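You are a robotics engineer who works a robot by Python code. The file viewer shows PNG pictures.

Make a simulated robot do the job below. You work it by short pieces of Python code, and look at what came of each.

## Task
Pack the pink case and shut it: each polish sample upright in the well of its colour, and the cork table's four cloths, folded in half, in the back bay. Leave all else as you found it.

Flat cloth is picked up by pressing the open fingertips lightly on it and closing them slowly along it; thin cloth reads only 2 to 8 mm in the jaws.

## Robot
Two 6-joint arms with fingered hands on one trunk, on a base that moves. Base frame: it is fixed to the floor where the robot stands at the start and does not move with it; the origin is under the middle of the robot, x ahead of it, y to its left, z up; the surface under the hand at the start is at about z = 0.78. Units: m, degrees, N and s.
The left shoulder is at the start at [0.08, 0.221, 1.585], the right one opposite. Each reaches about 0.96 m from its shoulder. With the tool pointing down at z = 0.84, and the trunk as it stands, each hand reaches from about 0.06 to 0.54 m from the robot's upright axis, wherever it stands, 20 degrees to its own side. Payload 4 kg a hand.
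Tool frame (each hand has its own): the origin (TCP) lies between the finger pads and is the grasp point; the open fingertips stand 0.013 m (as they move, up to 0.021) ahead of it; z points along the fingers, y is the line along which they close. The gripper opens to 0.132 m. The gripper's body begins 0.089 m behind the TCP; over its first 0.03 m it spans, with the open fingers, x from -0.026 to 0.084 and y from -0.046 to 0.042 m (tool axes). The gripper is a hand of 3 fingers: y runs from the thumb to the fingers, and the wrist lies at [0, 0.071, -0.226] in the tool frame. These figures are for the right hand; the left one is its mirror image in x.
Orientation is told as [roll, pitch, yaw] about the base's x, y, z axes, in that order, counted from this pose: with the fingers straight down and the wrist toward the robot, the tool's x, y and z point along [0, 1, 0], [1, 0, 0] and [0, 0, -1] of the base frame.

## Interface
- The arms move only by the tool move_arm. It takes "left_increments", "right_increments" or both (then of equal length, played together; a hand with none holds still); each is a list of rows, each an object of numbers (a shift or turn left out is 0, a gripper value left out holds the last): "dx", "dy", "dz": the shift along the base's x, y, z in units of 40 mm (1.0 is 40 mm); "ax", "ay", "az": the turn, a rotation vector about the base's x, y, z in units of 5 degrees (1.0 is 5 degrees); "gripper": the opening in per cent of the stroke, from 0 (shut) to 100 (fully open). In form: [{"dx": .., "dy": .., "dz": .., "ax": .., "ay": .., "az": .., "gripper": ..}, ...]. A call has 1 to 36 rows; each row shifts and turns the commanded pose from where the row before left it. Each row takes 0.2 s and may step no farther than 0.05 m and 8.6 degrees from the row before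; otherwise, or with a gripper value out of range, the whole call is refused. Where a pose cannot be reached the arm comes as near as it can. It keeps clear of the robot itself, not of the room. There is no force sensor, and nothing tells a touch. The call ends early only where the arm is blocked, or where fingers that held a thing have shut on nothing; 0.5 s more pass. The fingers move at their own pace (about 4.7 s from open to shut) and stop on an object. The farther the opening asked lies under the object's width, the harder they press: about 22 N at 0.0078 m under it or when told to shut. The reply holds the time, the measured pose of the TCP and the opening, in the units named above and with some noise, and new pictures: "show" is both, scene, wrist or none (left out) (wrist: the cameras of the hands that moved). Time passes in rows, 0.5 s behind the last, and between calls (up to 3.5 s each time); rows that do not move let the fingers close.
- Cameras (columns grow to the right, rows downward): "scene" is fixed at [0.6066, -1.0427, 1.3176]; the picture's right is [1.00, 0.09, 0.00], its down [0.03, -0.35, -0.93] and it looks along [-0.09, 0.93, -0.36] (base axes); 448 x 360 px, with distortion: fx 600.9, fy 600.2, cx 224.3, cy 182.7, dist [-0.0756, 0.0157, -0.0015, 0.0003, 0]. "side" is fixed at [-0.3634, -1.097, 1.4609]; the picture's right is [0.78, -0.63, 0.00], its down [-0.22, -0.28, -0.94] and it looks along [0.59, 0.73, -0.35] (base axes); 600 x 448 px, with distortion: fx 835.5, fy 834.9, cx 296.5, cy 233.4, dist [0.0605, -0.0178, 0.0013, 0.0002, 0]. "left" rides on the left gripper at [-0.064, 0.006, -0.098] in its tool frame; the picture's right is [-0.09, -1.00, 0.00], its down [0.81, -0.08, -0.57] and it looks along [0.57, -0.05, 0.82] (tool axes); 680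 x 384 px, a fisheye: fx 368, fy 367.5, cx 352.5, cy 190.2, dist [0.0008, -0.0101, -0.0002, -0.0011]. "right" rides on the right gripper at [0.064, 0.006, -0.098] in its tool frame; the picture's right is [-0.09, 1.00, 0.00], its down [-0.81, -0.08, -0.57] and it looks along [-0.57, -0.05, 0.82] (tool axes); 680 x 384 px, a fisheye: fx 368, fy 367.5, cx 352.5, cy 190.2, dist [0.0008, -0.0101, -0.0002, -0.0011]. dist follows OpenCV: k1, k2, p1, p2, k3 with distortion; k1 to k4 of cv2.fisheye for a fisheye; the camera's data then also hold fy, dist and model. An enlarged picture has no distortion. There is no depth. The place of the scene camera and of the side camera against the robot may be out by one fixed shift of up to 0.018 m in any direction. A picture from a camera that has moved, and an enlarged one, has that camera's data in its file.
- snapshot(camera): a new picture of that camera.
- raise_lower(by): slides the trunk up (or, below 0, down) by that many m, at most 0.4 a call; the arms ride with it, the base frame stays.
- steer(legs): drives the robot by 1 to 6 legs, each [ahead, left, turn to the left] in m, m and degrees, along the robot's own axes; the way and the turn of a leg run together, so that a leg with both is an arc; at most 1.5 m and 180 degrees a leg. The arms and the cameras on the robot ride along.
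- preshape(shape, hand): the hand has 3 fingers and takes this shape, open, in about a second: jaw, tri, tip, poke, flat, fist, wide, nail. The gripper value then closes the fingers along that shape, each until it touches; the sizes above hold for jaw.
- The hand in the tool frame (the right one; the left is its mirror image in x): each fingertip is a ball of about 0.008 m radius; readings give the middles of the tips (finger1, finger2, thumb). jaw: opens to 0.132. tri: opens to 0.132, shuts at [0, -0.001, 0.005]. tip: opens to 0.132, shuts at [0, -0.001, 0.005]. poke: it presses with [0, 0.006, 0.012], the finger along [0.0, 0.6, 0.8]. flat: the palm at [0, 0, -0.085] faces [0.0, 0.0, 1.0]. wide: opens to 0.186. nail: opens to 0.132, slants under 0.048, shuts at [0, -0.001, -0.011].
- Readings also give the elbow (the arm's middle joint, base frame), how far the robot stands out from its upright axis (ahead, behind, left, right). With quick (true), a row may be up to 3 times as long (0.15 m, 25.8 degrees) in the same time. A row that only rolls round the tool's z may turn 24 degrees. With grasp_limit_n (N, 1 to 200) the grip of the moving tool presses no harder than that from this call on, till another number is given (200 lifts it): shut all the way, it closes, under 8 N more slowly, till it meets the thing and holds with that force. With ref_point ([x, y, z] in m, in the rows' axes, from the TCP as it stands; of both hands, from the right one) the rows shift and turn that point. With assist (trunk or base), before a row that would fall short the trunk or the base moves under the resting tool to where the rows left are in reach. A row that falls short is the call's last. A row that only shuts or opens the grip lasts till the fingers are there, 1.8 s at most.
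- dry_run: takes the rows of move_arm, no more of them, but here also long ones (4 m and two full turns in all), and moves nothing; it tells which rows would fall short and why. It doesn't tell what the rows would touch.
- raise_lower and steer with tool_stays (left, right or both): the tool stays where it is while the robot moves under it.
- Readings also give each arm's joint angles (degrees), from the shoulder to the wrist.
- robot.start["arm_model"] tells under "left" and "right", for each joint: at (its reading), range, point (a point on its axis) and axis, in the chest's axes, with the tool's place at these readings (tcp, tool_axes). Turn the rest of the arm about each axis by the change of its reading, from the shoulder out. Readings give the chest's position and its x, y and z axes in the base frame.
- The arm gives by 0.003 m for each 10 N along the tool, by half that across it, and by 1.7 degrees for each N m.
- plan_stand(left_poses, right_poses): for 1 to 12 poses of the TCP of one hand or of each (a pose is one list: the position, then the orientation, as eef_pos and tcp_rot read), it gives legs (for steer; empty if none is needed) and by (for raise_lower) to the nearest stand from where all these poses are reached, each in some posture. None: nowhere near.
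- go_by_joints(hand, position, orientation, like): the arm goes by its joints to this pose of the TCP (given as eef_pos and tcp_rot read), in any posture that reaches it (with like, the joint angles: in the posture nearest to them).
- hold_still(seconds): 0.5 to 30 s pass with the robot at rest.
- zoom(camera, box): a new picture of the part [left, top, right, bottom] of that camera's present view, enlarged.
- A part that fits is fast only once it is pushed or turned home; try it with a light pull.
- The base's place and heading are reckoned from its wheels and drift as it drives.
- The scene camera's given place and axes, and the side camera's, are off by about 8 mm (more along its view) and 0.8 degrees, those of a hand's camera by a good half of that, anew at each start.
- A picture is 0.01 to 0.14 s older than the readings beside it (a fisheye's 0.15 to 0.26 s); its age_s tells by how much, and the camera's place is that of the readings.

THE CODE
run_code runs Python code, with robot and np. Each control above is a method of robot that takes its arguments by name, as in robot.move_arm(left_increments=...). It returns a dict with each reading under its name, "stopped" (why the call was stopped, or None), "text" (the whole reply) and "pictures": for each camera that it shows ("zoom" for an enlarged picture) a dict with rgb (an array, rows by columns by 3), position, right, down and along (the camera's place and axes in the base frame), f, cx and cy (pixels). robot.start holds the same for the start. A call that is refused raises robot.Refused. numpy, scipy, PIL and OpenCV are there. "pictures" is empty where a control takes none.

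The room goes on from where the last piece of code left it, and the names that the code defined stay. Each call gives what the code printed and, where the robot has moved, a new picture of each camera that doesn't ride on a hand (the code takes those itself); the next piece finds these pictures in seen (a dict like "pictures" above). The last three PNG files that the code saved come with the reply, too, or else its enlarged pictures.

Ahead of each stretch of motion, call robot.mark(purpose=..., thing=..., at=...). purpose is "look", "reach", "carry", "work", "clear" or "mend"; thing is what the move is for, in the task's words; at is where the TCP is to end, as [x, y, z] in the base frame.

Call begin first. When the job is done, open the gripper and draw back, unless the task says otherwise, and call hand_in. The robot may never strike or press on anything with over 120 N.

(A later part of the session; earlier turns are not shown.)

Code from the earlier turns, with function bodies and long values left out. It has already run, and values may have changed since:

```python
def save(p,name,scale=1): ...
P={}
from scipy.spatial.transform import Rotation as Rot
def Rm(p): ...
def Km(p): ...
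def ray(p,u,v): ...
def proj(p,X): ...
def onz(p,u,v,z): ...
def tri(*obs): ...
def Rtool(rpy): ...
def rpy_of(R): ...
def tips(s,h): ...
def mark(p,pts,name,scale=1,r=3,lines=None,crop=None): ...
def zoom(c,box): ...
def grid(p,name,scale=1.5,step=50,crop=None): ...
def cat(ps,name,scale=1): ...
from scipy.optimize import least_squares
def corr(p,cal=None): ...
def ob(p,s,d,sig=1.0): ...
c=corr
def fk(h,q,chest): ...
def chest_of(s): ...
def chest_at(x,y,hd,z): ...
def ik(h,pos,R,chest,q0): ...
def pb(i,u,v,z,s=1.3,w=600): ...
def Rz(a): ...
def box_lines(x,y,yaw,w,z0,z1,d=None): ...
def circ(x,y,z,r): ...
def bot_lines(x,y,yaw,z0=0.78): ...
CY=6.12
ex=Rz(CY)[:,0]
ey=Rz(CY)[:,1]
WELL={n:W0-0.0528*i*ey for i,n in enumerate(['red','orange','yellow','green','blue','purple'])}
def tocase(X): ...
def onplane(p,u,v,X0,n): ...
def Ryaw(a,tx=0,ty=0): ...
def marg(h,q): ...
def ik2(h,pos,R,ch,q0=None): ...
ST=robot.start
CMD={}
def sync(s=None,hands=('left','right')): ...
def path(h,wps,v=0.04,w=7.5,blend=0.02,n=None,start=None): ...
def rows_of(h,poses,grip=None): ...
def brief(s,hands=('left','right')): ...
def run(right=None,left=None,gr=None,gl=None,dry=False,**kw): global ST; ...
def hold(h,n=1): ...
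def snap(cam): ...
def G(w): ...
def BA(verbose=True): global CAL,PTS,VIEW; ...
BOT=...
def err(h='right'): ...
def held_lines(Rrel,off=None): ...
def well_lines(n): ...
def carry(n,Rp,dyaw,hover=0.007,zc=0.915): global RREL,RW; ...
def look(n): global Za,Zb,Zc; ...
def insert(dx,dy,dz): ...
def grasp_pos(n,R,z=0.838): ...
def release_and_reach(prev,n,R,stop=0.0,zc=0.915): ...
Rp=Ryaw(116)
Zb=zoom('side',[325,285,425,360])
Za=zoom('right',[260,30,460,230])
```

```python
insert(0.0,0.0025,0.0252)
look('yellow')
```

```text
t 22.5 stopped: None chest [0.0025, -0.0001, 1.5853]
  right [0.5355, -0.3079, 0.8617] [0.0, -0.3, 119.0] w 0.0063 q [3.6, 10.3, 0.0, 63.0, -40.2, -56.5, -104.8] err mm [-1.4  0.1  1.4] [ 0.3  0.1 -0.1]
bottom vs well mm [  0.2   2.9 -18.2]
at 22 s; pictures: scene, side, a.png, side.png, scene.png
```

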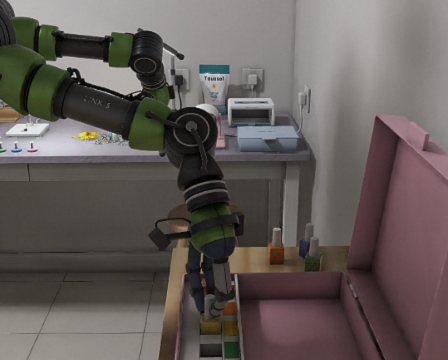

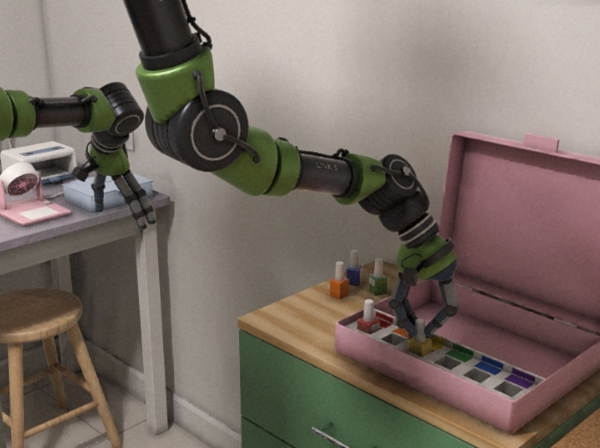

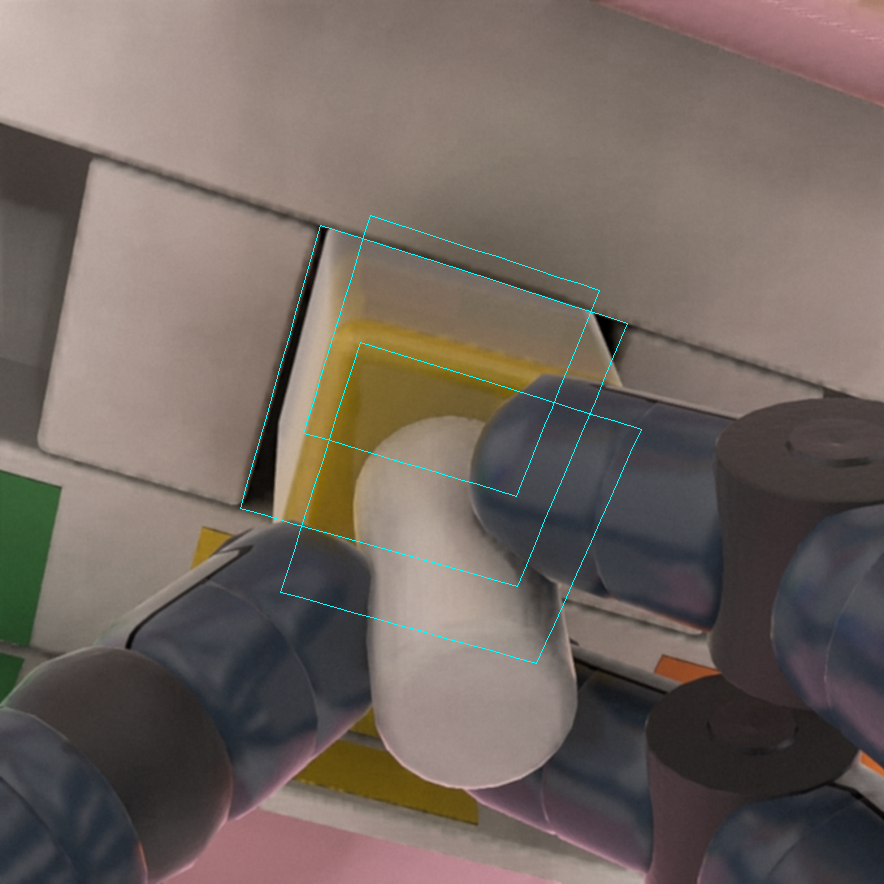

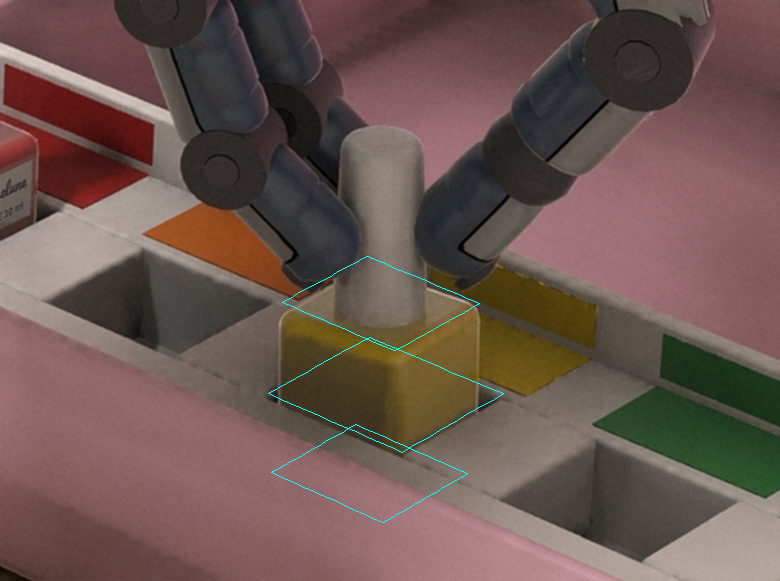

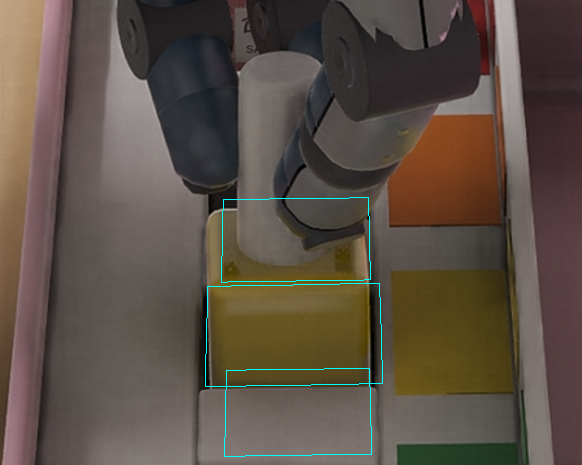

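```python
p=CMD['right'][0].copy()
robot.mark(purpose='clear',thing='yellow polish sample',at=[float(x) for x in p+[0,0,0.05]])
run(hold('right'),gr={0:G(0.034)})
Rp=Ryaw(135);g=grasp_pos('orange',Rp)
robot.mark(purpose='reach',thing='orange polish sample',at=[float(x) for x in g])
ps=path('right',[([p[0],p[1],0.918],RW),([g[0]-0.12+0.002,g[1],0.905],Rp)],v=0.038,blend=0.015)
tx=robot.dry_run(right_increments=rows_of('right',ps))['text'];print(tx)
if 'short' not in tx:
    run(ps)
    ST=robot.raise_lower(by=-0.135,tool_stays='right');brief(ST)
    ST=robot.steer(legs=[[0.12,0,0]]);brief(ST);print(ST['robot x, y, heading'],ST['chest axes'])
```

```text
t 23.7 stopped: None chest [0.0025, -0.0001, 1.5853]
  right [0.5353, -0.3085, 0.8611] [0.0, -0.3, 119.0] w 0.034 q [3.6, 10.3, 0.0, 62.9, -40.2, -56.4, -104.7] err mm [-1.6 -0.5  0.8] [ 0.3  0.1 -0.1]
every row is in reach
right fingertips at the last pose, as now bent (base frame): [[0.485, -0.005, 0.901], [0.501, 0.013, 0.901], [0.529, -0.032, 0.902]]
t 26.5 stopped: None chest [0.0024, 0.0008, 1.5853]
  right [0.5113, -0.0131, 0.9061] [-0.1, 0.0, 135.0] w 0.0344 q [-34.1, 14.2, 0.0, 65.5, -40.8, -75.0, -91.5] err mm [-1.2  0.6  1.1] [ 0.1 -0.1  0. ]
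t 29.0 stopped: None chest [0.0023, 0.0009, 1.4505]
  left [0.3583, 0.3398, 0.7761] [9.6, -1.8, -80.0] w 0.1317 q [11.1, -17.9, 0.0, 100.7, -39.4, -76.3, -80.0] err mm [  -1.7   -0.2 -133.9] [-0.1  0.2  0.1]
  right [0.5109, -0.0133, 0.9067] [0.0, -0.1, 135.0] w 0.0344 q [-34.1, 12.2, 0.0, 91.0, -39.2, -93.2, -106.7] err mm [-1.6  0.4  1.7] [0.1 0.1 0. ]
t 31.1 stopped: None chest [0.1185, 0.0002, 1.4506]
  left [0.4751, 0.3395, 0.7759] [9.8, -1.9, -80.0] w 0.1317 q [11.2, -18.0, 0.0, 100.6, -39.3, -76.0, -79.9] err mm [ 115.1   -0.5 -134.1] [-0.2  0.   0.1]
  right [0.6271, -0.0139, 0.9065] [0.0, 0.0, 135.0] w 0.0344 q [-34.1, 12.1, 0.0, 90.9, -39.2, -93.1, -106.7] err mm [114.6  -0.2   1.5] [0. 0. 0.]
[0.1197, 0.0023, 0.1] [[1.0, 0.0002, -0.0005], [-0.0002, 1.0, -0.0005], [0.0005, 0.0005, 1.0]]
at 31 s; pictures: scene, side
```

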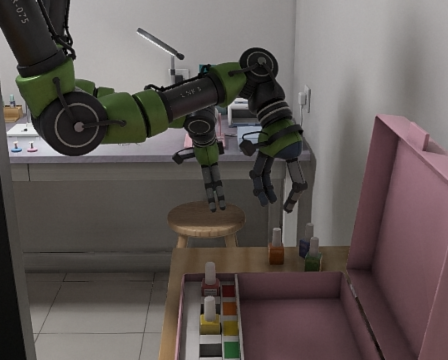

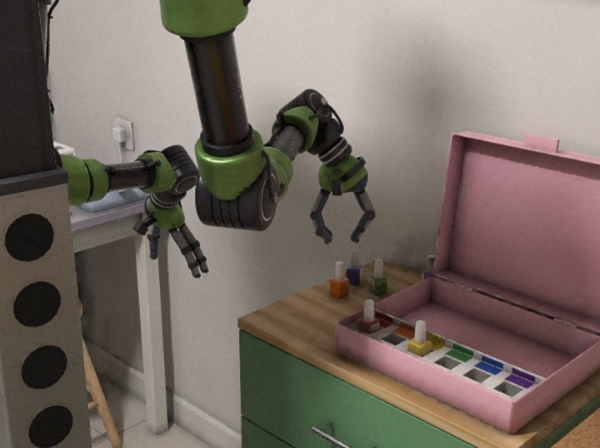

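```python
sync()
H=snap('right')
L=sum([bot_lines(*BOT[n]) for n in ('orange','green','blue','purple')],[])
mark(c(H),None,'a.png',1.5,lines=L)
Za=zoom('right',[130,40,470,384]);mark(c(Za),None,'b.png',1.6,lines=L)
Tn=tips(ST,'right');Zb=zoom('side',[290,180,400,262]);mark(c(Zb),Tn,'c.png',1.3)
```

```text
at 31 s; pictures: a.png, b.png, c.png
```

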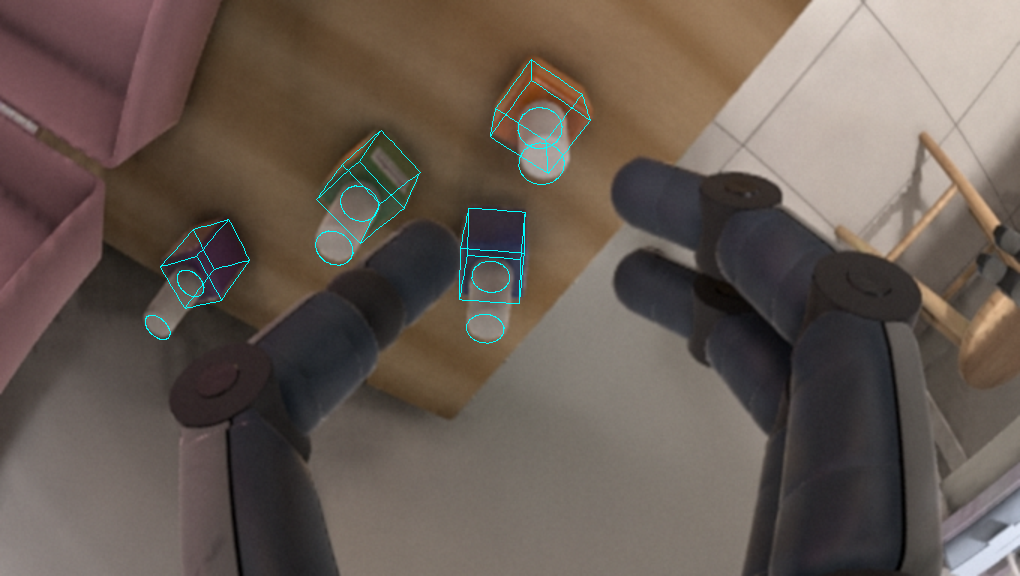

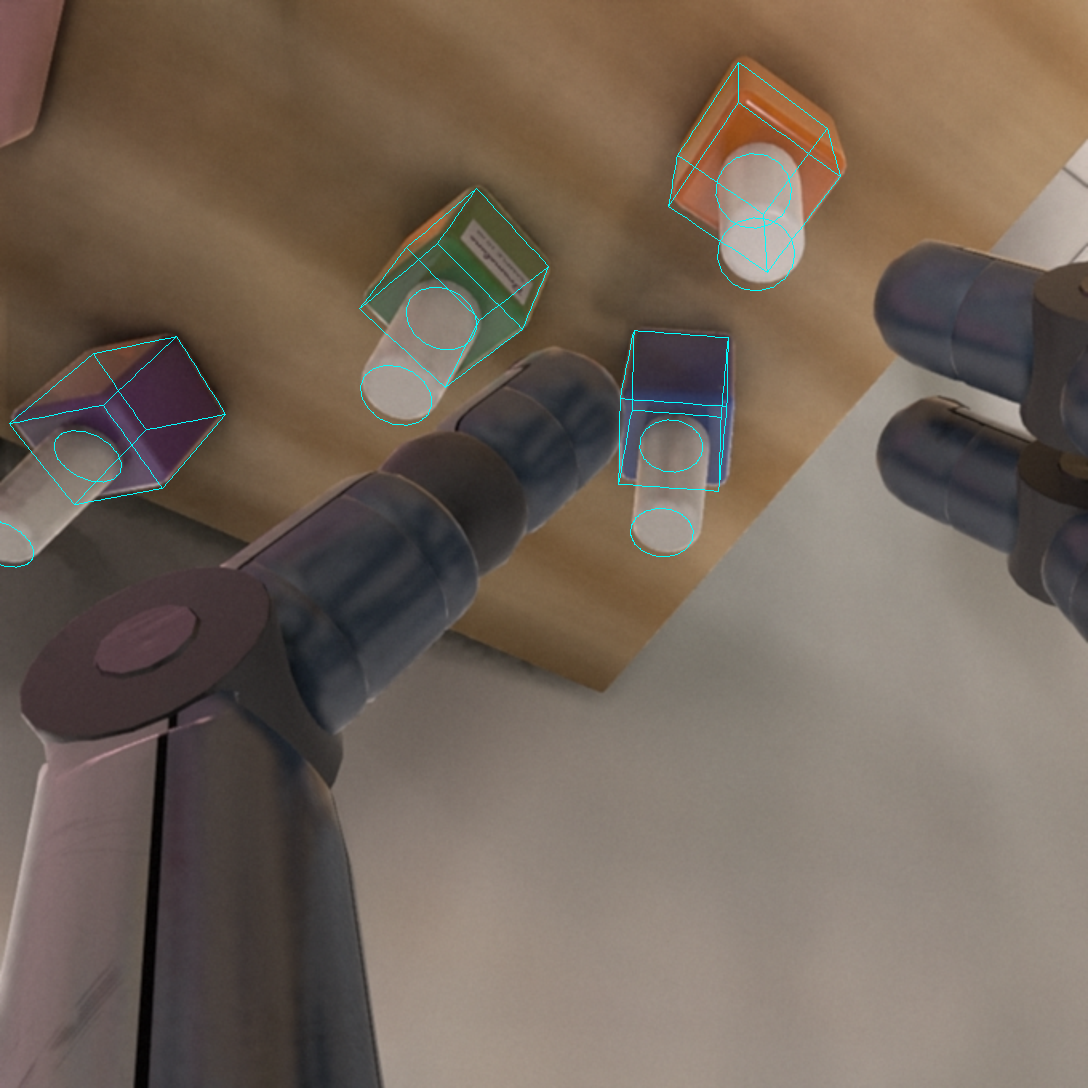

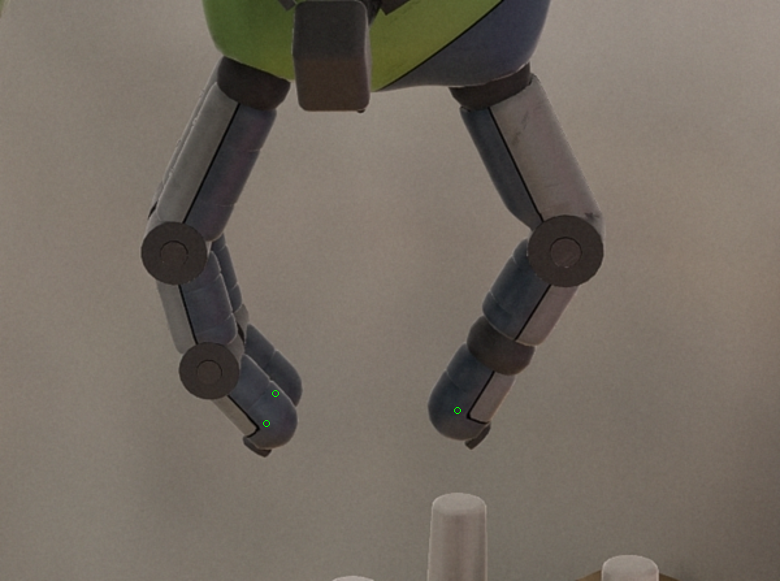

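```python
for n,(u,v) in dict(orange=(761,248),green=(397,391),blue=(666,529)).items():
    q=onz(c(Za),u/1.6,v/1.6,0.85);print(n,q,(q[:2]-BOT[n][:2])*1000)
DR=np.array([-0.0008,0.0005,0])
for n in ('orange','green','blue','purple'): BOT[n][0]+=DR[0];BOT[n][1]+=DR[1]
for n in WELL: WELL[n]=WELL[n]+DR
BOT['orange'][0]-=0.0004
def grasp_pos(n,R,z=0.838): return np.array([*BOT[n][:2],z])-0.003*R[:,1]
g=grasp_pos('orange',Rp)
run(path('right',[(g,Rp)],v=0.028))
print((np.array(ST['right_eef_pos'])-g)*1000)
Za=zoom('right',[260,30,460,230]);mark(c(Za),None,'a.png',1.0,lines=bot_lines(*BOT['orange']))
```

```text
orange [ 0.6264 -0.0112  0.85  ] [-1.5957 -0.0234]
green [ 0.6955 -0.0471  0.85  ] [-1.071  -0.2525]
blue [0.6892 0.0155 0.85  ] [-1.4503  0.2502]
t 32.4 stopped: None chest [0.1199, 0.0003, 1.4506]
  right [0.6296, -0.013, 0.8373] [0.1, -0.1, 135.0] w 0.0344 q [-34.1, 12.3, 0.0, 79.3, -39.3, -84.2, -99.4] err mm [ 0.7 -0.2 -0.7] [0.  0.1 0. ]
[ 0.6787 -0.1787 -0.7   ]
at 32 s; pictures: scene, side, a.png
```

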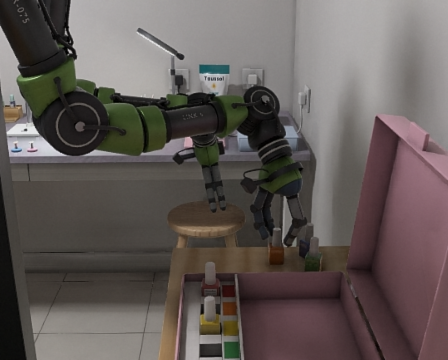

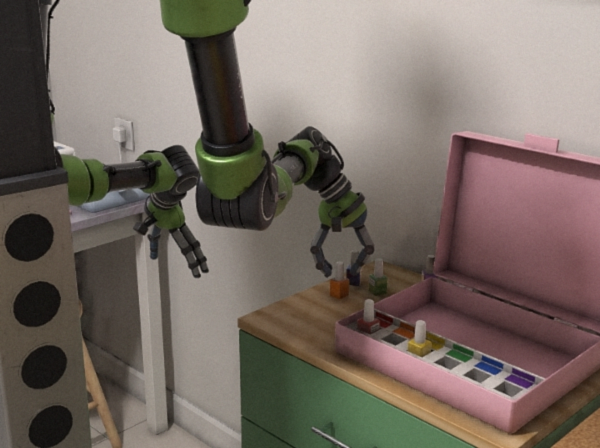

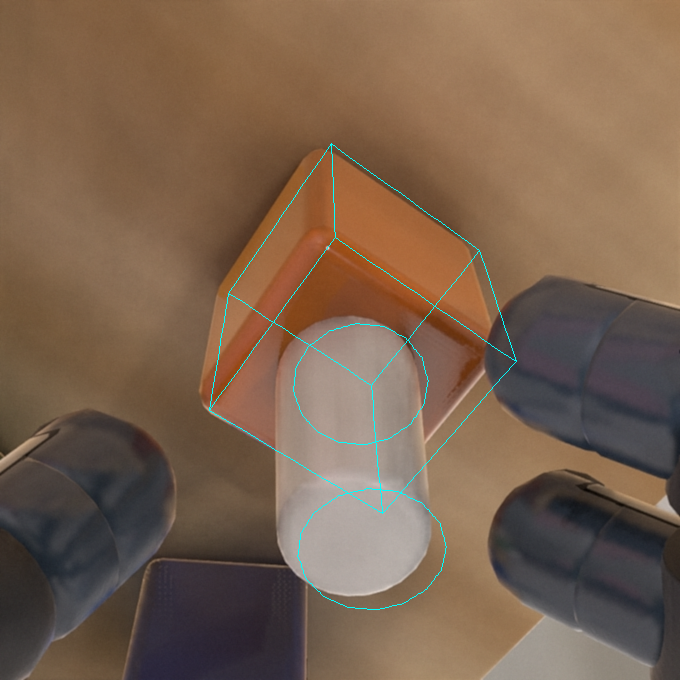

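```python
run(hold('right'),gr={0:0},grasp_limit_n=10)
OFF=np.array([-0.0005,0.0008,0.057])
carry('orange',Rp,CY-5,zc=0.952)
look('orange')
```

```text
t 34.6 stopped: None chest [0.1198, 0.0003, 1.4506]
  right [0.6295, -0.013, 0.8375] [0.1, -0.1, 135.0] w 0.0059 q [-34.1, 12.3, 0.0, 79.4, -39.3, -84.2, -99.4] err mm [ 0.6 -0.2 -0.5] [0.  0.1 0. ]
t 37.9 stopped: None chest [0.119, -0.0007, 1.4506]
  right [0.528, -0.2561, 0.8866] [0.2, 0.0, 136.1] w 0.0059 q [-3.0, -15.4, 0.0, 117.4, -29.2, -74.3, -132.2] err mm [ 0.5 -0.3 -0.3] [-0.1  0.1 -0. ]
bottom vs well mm [-0.3 -0.3  7.2]
at 38 s; pictures: scene, side, a.png, side.png, scene.png
```

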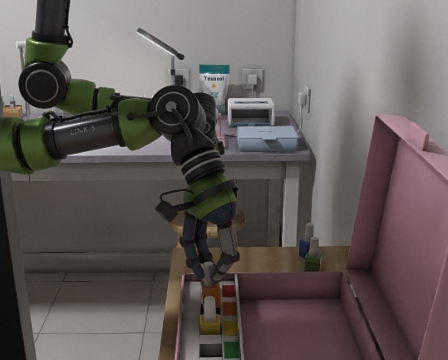

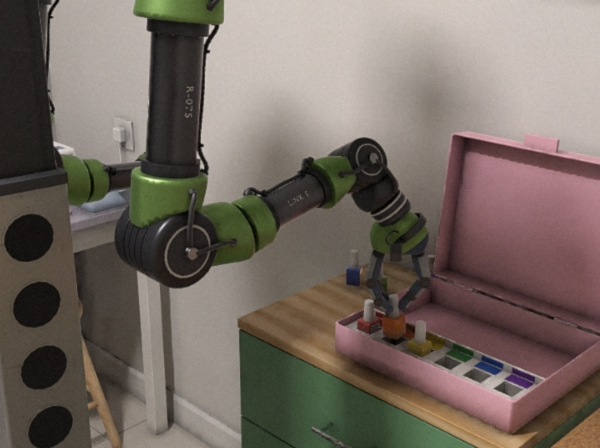

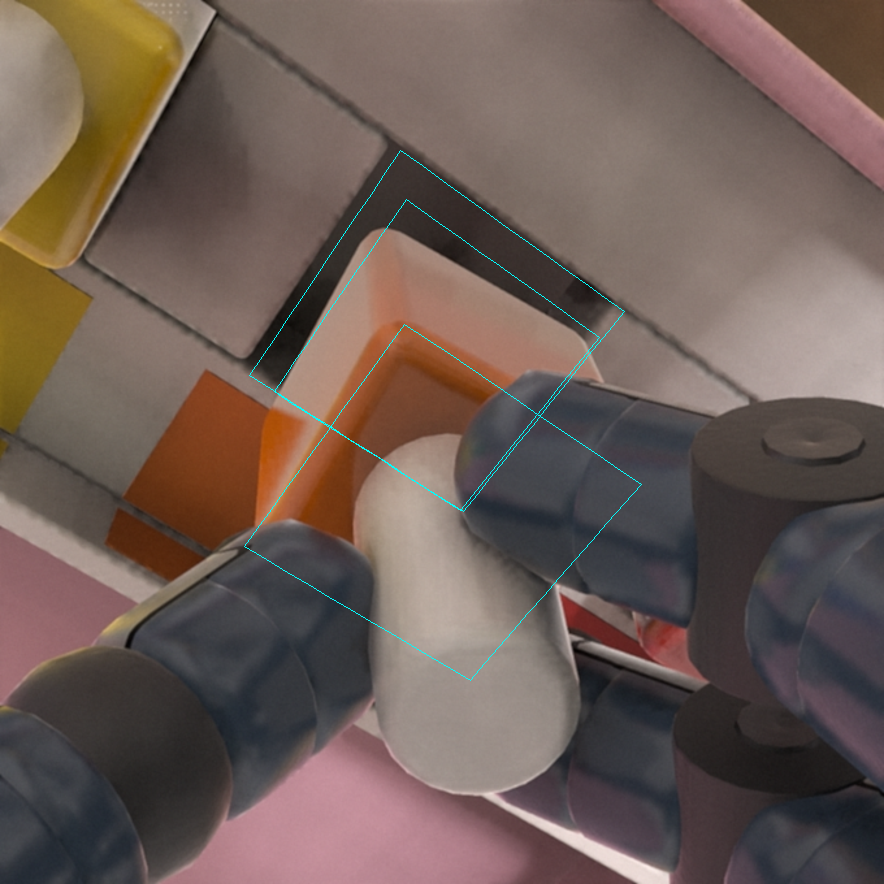

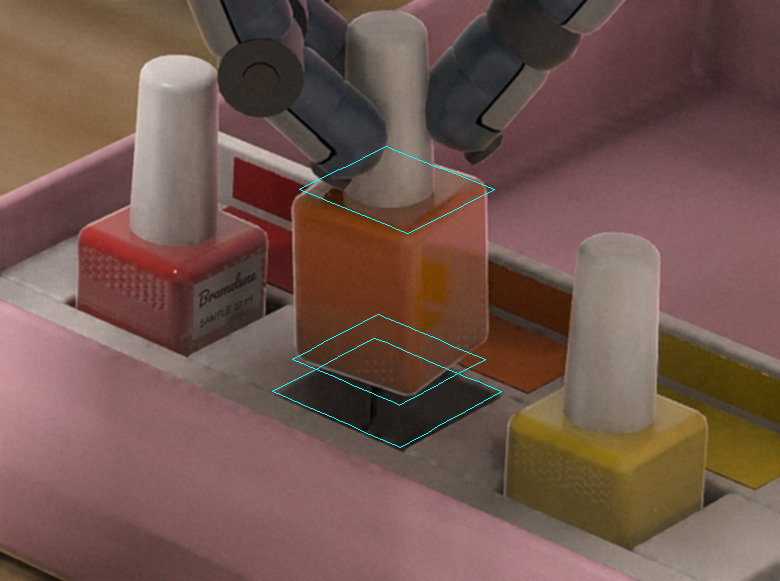

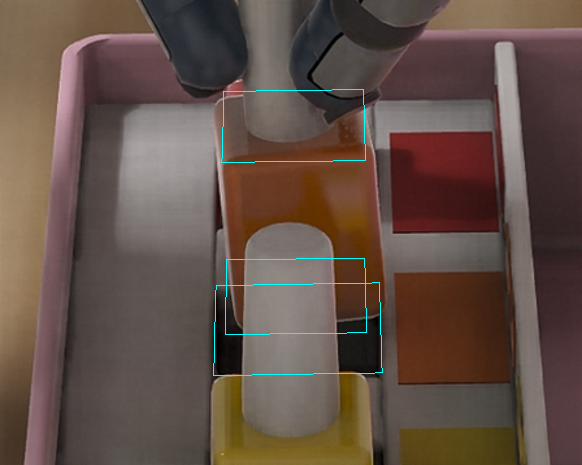

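```python
from scipy.spatial import ConvexHull
def look(n):
    global ZL
    L=held_lines(RREL)[:2]+well_lines(n);ZL={}
    ZL['hand']=zoom('right',[260,30,460,230]);mark(c(ZL['hand']),None,'a.png',1.3,lines=L)
    for cam,hw,hh in(('side',45,34),('scene',35,28)):
        u,v=proj(c(P[cam]),WELL[n]+[0,0,0.02])[0];W,Hh=P[cam]['rgb'].shape[1],P[cam]['rgb'].shape[0]
        v=min(v,Hh-hh);z=zoom(cam,[int(u-hw),int(v-hh),int(u+hw),int(v+hh)]);mark(c(z),None,cam+'.png',1.3,lines=L);ZL[cam]=z
    print('bottom vs well mm',((np.array(ST['right_eef_pos'])+Rtool(ST['right_tcp_rot'])@OFF-WELL[n])*1000).round(1))
look('orange')
rs=np.random.default_rng(0).normal(size=(80,3));rs/=np.linalg.norm(rs,axis=1)[:,None]
def body_pts(w=0.027,h=0.035,r=0.0025): return np.vstack([np.array([a*(w/2-r),b*(w/2-r),z])+r*rs for a in(1,-1) for b in (1,-1) for z in (r,h-r)])
tt=np.linspace(0,2*np.pi,40,endpoint=False)
CAP=np.vstack([np.c_[r*np.cos(tt),r*np.sin(tt),0*tt+z] for r,z in((0.0086,0.035),(0.0076,0.068),(0.0062,0.07))])
def hulld(q,pts):
    h=ConvexHull(q);return (np.array(pts)@h.equations[:,:2].T+h.equations[:,2]).max(1)
def fitb(obs,b0,R0_,s=1.3):
    def res(x):
        Rb=Rot.from_rotvec(x[3:6]).as_matrix()@R0_;r=[]
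        for k,part,pts in obs:
            M=(body_pts() if part=='b' else CAP)@Rb.T+b0+x[:3]+(x[6:9] if k=='hand' else 0)
            r+=list(hulld((proj(c(ZL[k]),M)+.5)*s,pts)/(3 if k=='hand' else 1.5))
        return np.r_[r,x[6:9]/0.001,x[3:6]/0.2,x[:3]/0.01]
    o=least_squares(res,np.zeros(9),x_scale=[.001]*3+[.02]*3+[.001]*3,diff_step=None)
    print('rms',np.sqrt(np.mean(o.fun**2)).round(2),'handcam bias',o.x[6:9]*1000)
    return b0+o.x[:3],Rot.from_rotvec(o.x[3:6]).as_matrix()@R0_
b,Rb=fitb([('side','b',[(293,220),(294,345),(487,200),(488,335),(320,366),(390,393),(425,386),(475,352),(310,185),(465,172)]),('side','c',[(347,40),(429,40),(434,185),(388,10)]),
 ('scene','b',[(217,120),(234,310),(375,150),(383,305),(360,319)]),('hand','b',[(410,238),(570,327),(355,250),(275,402),(258,480)]),('hand','c',[(470,794),(580,705),(372,690),(356,510)])],WELL['orange']+[0,0,0.007],Rz(CY))
print((b-WELL['orange'])@Rz(CY)*1000,np.degrees(Rot.from_matrix(Rb@Rz(CY).T).as_rotvec()))
```

```text
bottom vs well mm [-0.3 -0.3  7.2]
rms 1.6 handcam bias [ 0.4318 -1.016  -1.0062]
[1.5257 0.4412 7.5769] [-1.9082 -2.8079  4.6614]
at 38 s; pictures: a.png, side.png, scene.png
```

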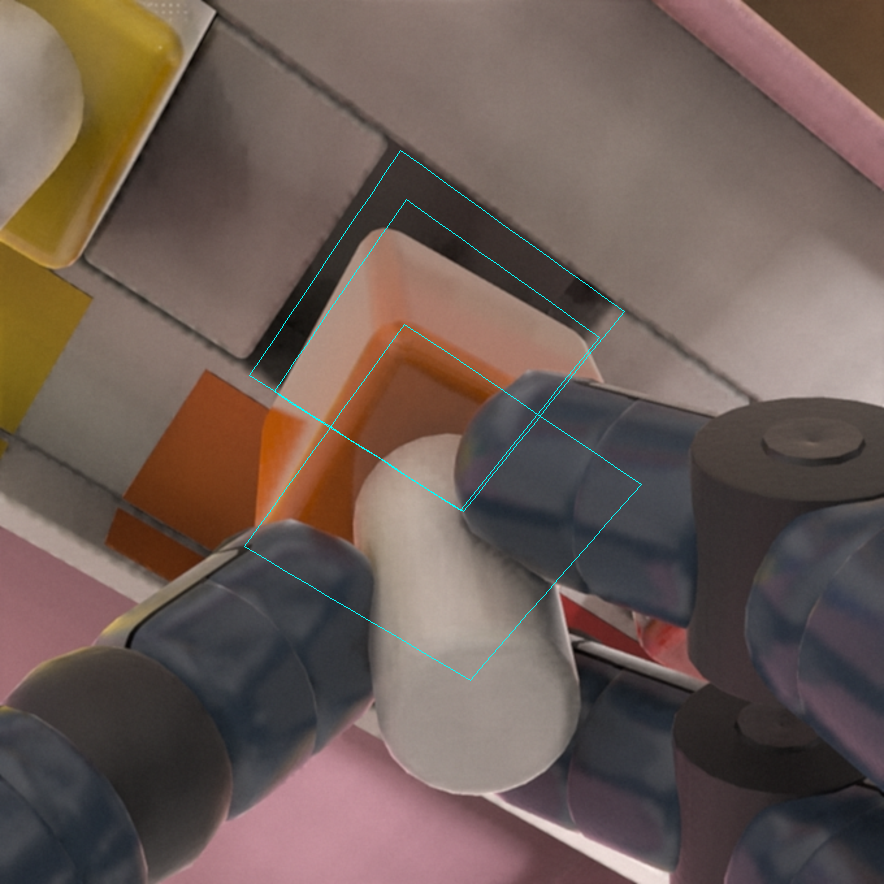

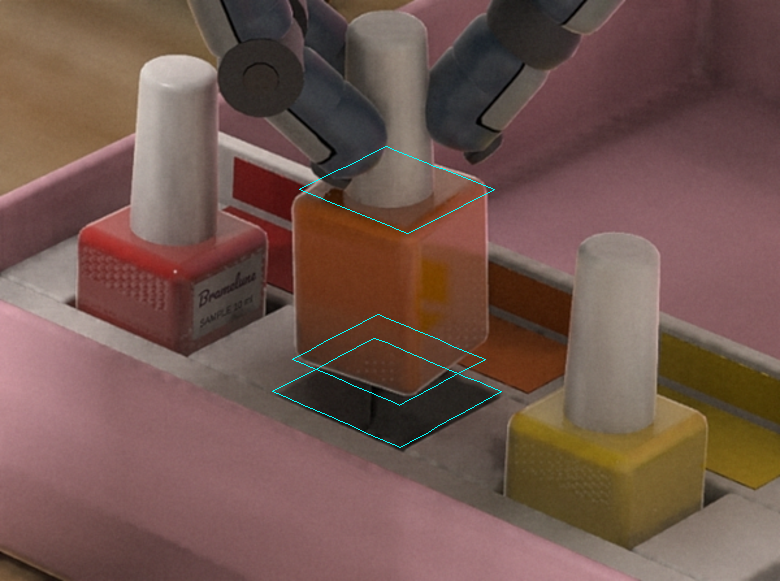

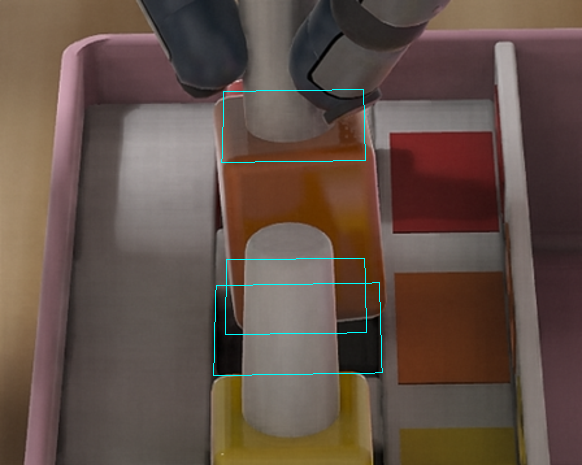

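```python
def insert2(b,rot,shift,dz):
    """turn by rot (deg rotvec) about the foot b, shift, then go down by dz"""
    global RW
    Q=Rot.from_rotvec(np.radians(rot)).as_matrix();p0,R0c=CMD['right'];tcp=np.array(ST['right_eef_pos'])
    p=p0+(b+Q@(tcp-b)-tcp)+shift[0]*ex+shift[1]*ey;RW=Q@R0c
    run([(p-[0,0,0.001],RW),(p-[0,0,0.005],RW),(p-[0,0,dz*0.5],RW),(p-[0,0,dz*0.82],RW),(p-[0,0,dz],RW)])
insert2(b,[1.9,3.0,-3.8],(-0.0018,-0.0008),0.0255)
look('orange')
```

```text
t 39.3 stopped: None chest [0.1192, -0.0007, 1.4506]
  right [0.5291, -0.2592, 0.8607] [1.0, -3.7, 132.5] w 0.0063 q [-1.2, -13.2, 0.0, 111.8, -28.0, -75.1, -130.1] err mm [ 0.5 -0.5 -0.6] [0.1 0.3 0.2]
bottom vs well mm [ -2.2  -1.2 -18.5]
at 39 s; pictures: scene, side, a.png, side.png, scene.png
```

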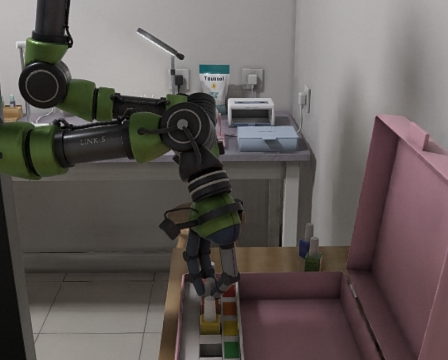

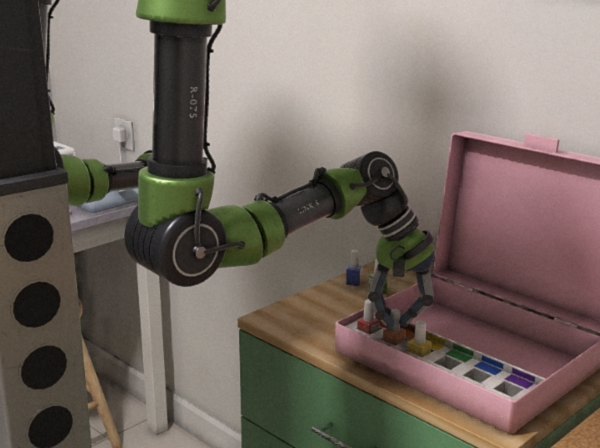

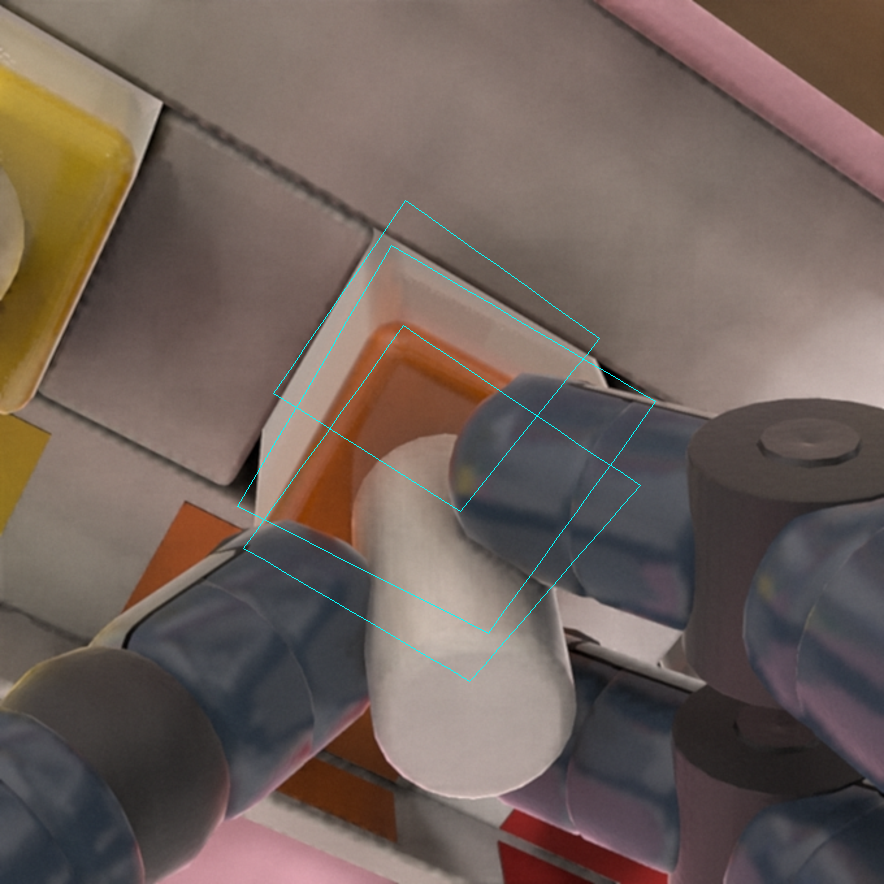

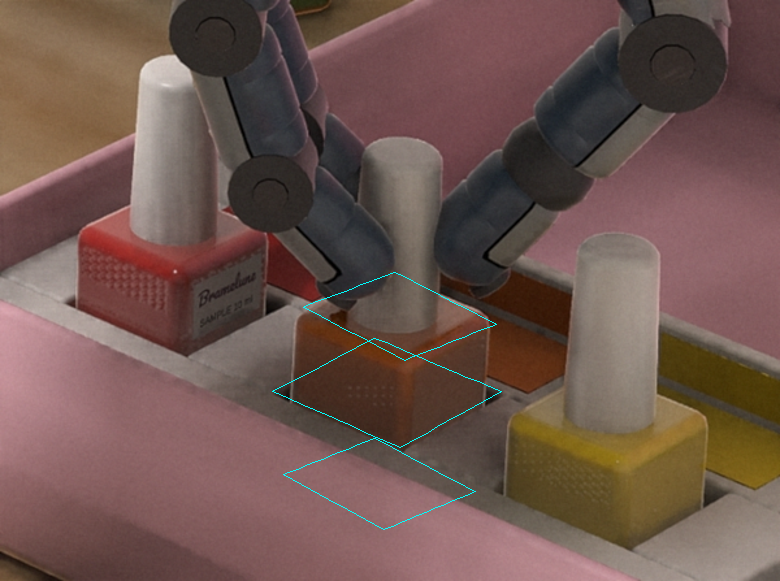

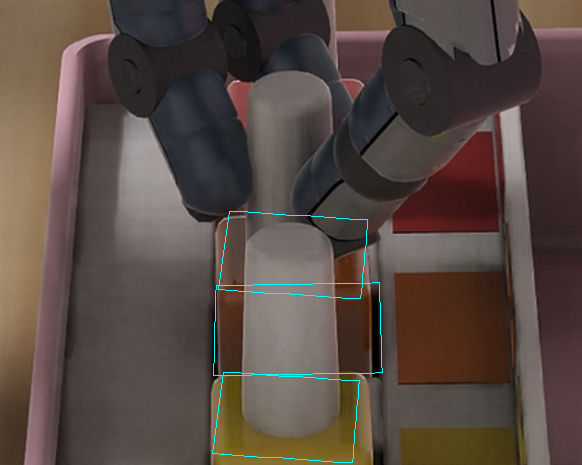

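```python
def grasp_pos(n,R,z=0.839): return np.array([*BOT[n][:2],z])-0.0045*R[:,1]
def release_and_reach(prev,n,R,stop=0.0,zc=0.918,op=0.026,op2=0.03):
    p=CMD['right'][0].copy();Rw=CMD['right'][1]
    g=grasp_pos(n,R)-err()
    ps=path('right',[([p[0],p[1],zc],Rw),([g[0],g[1],zc-0.02],R),(g+[0,0,stop],R)],v=0.038,blend=0.015)
    tx=robot.dry_run(right_increments=rows_of('right',ps))['text']
    if 'short' in tx: print(tx);return
    robot.mark(purpose='clear',thing=prev+' polish sample',at=[float(x) for x in p+[0,0,0.05]])
    run(hold('right'),gr={0:G(op)})
    robot.mark(purpose='reach',thing=n+' polish sample',at=[float(x) for x in grasp_pos(n,R)])
    run(ps,gr={3:G(op2)})
    print('off grasp mm',(np.array(ST['right_eef_pos'])-grasp_pos(n,R))*1000)
print(ik2('right',WELL['green']+[0,0,0.04],Ryaw(143),chest_of(ST),ST['right_joint angles']),ik2('right',WELL['green']+[0,0,0.13],Ryaw(143),chest_of(ST),ST['right_joint angles']))
BOT['green'][:2]=[0.6955,-0.0468];BOT['blue'][:2]=[0.6894,0.0155]
Rp=Ryaw(123)
release_and_reach('orange','green',Rp)
Za=zoom('right',[260,30,460,230]);mark(c(Za),None,'a.png',1.0,lines=bot_lines(*BOT['green']))
H=snap('right');mark(c(H),None,'b.png',1.5,lines=bot_lines(*BOT['purple']))
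```

```text
(array([  18.5,  -11.9,    0. ,  110.1,  -13.6,  -60.5, -158.9]), 0.0) (array([  18.5,   -9.5,    0. ,  123.2,  -12.2,  -75.6, -162.6]), 0.0)
t 40.5 stopped: None chest [0.1191, -0.0006, 1.4506]
  right [0.5293, -0.2592, 0.861] [0.9, -3.6, 132.5] w 0.0274 q [-1.2, -13.2, 0.0, 111.9, -28.0, -75.1, -130.0] err mm [ 0.7 -0.5 -0.3] [0.1 0.2 0.2]
t 43.5 stopped: None chest [0.1202, 0.0004, 1.4506]
  right [0.6982, -0.0499, 0.8388] [0.0, 0.0, 123.1] w 0.0311 q [-26.6, 21.7, 0.0, 66.1, -40.0, -84.1, -93.5] err mm [ 0.7  0.1 -0.8] [0.  0.  0.1]
off grasp mm [ 0.2491  0.674  -0.2   ]
at 43 s; pictures: scene, side, a.png, b.png
```

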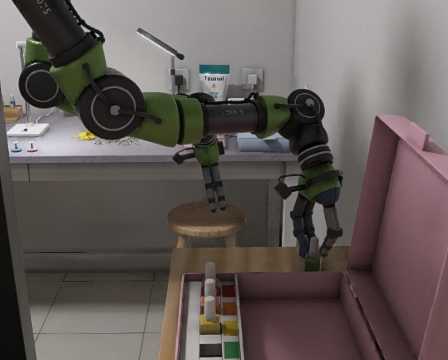

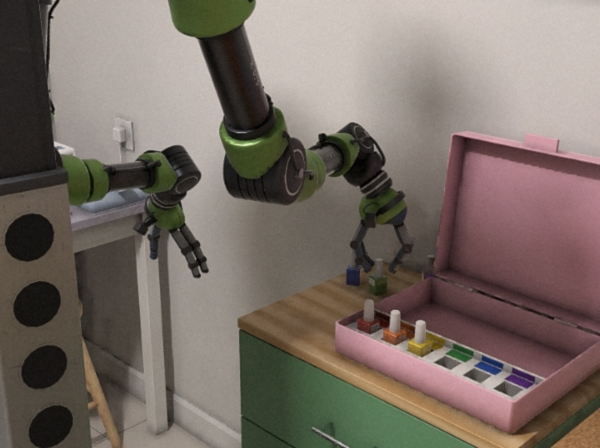

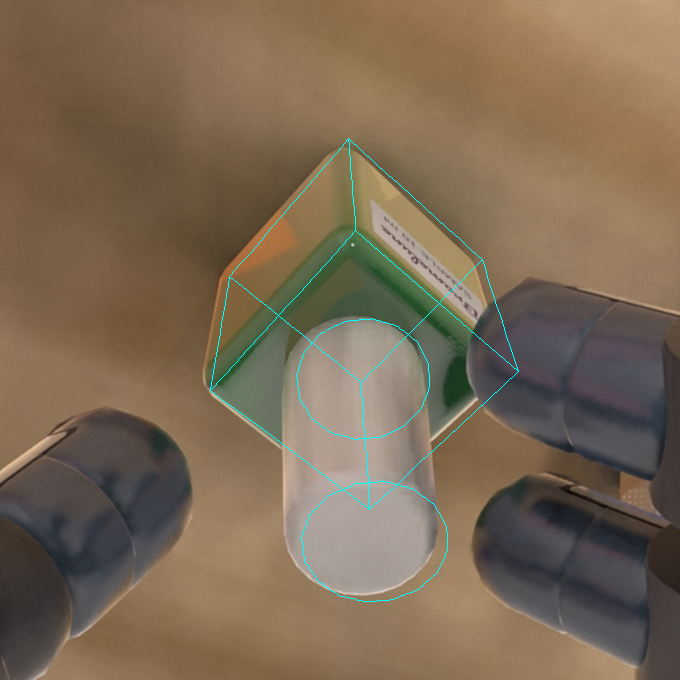

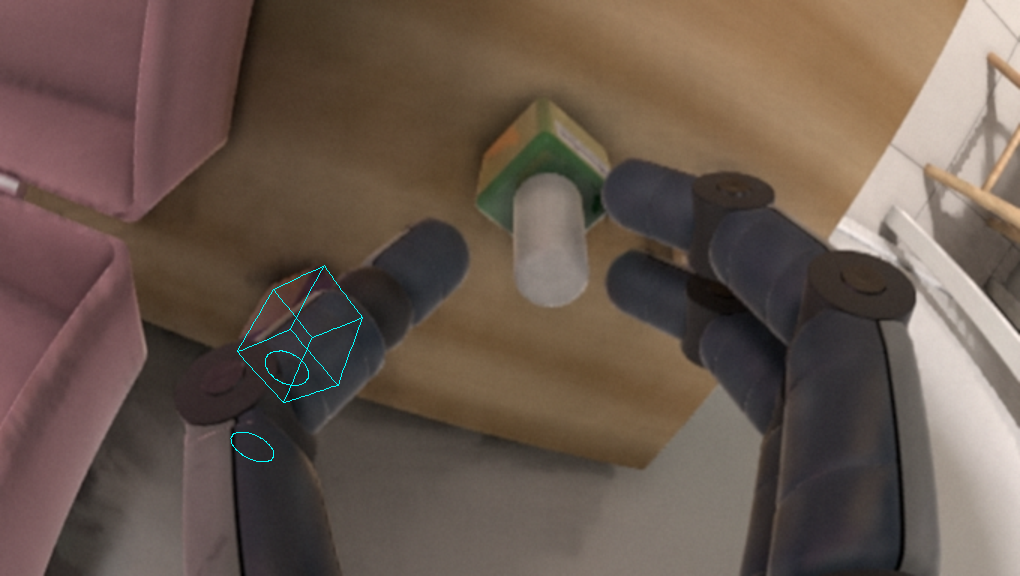

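```python
Hg=H
run(hold('right'),gr={0:0},grasp_limit_n=10)
OFF=np.array([-0.0005,0.002,0.058])
carry('green',Rp,CY+13,zc=0.95)
look('green')
```

```text
t 45.2 stopped: None chest [0.1202, 0.0002, 1.4506]
  right [0.6981, -0.0496, 0.839] [0.0, 0.0, 123.1] w 0.0067 q [-26.6, 21.8, 0.0, 66.1, -40.0, -84.1, -93.5] err mm [ 0.6  0.4 -0.6] [0.  0.  0.1]
t 49.2 stopped: None chest [0.1191, -0.0008, 1.4506]
  right [0.5402, -0.3623, 0.8867] [0.0, -0.3, 142.0] w 0.007 q [18.9, -11.7, 0.0, 114.3, -13.3, -65.0, -159.4] err mm [ 0.4  0.  -1.3] [ 0.2  0.2 -0.1]
bottom vs well mm [-0.4 -0.2  6.3]
at 49 s; pictures: scene, side, a.png, side.png, scene.png
```

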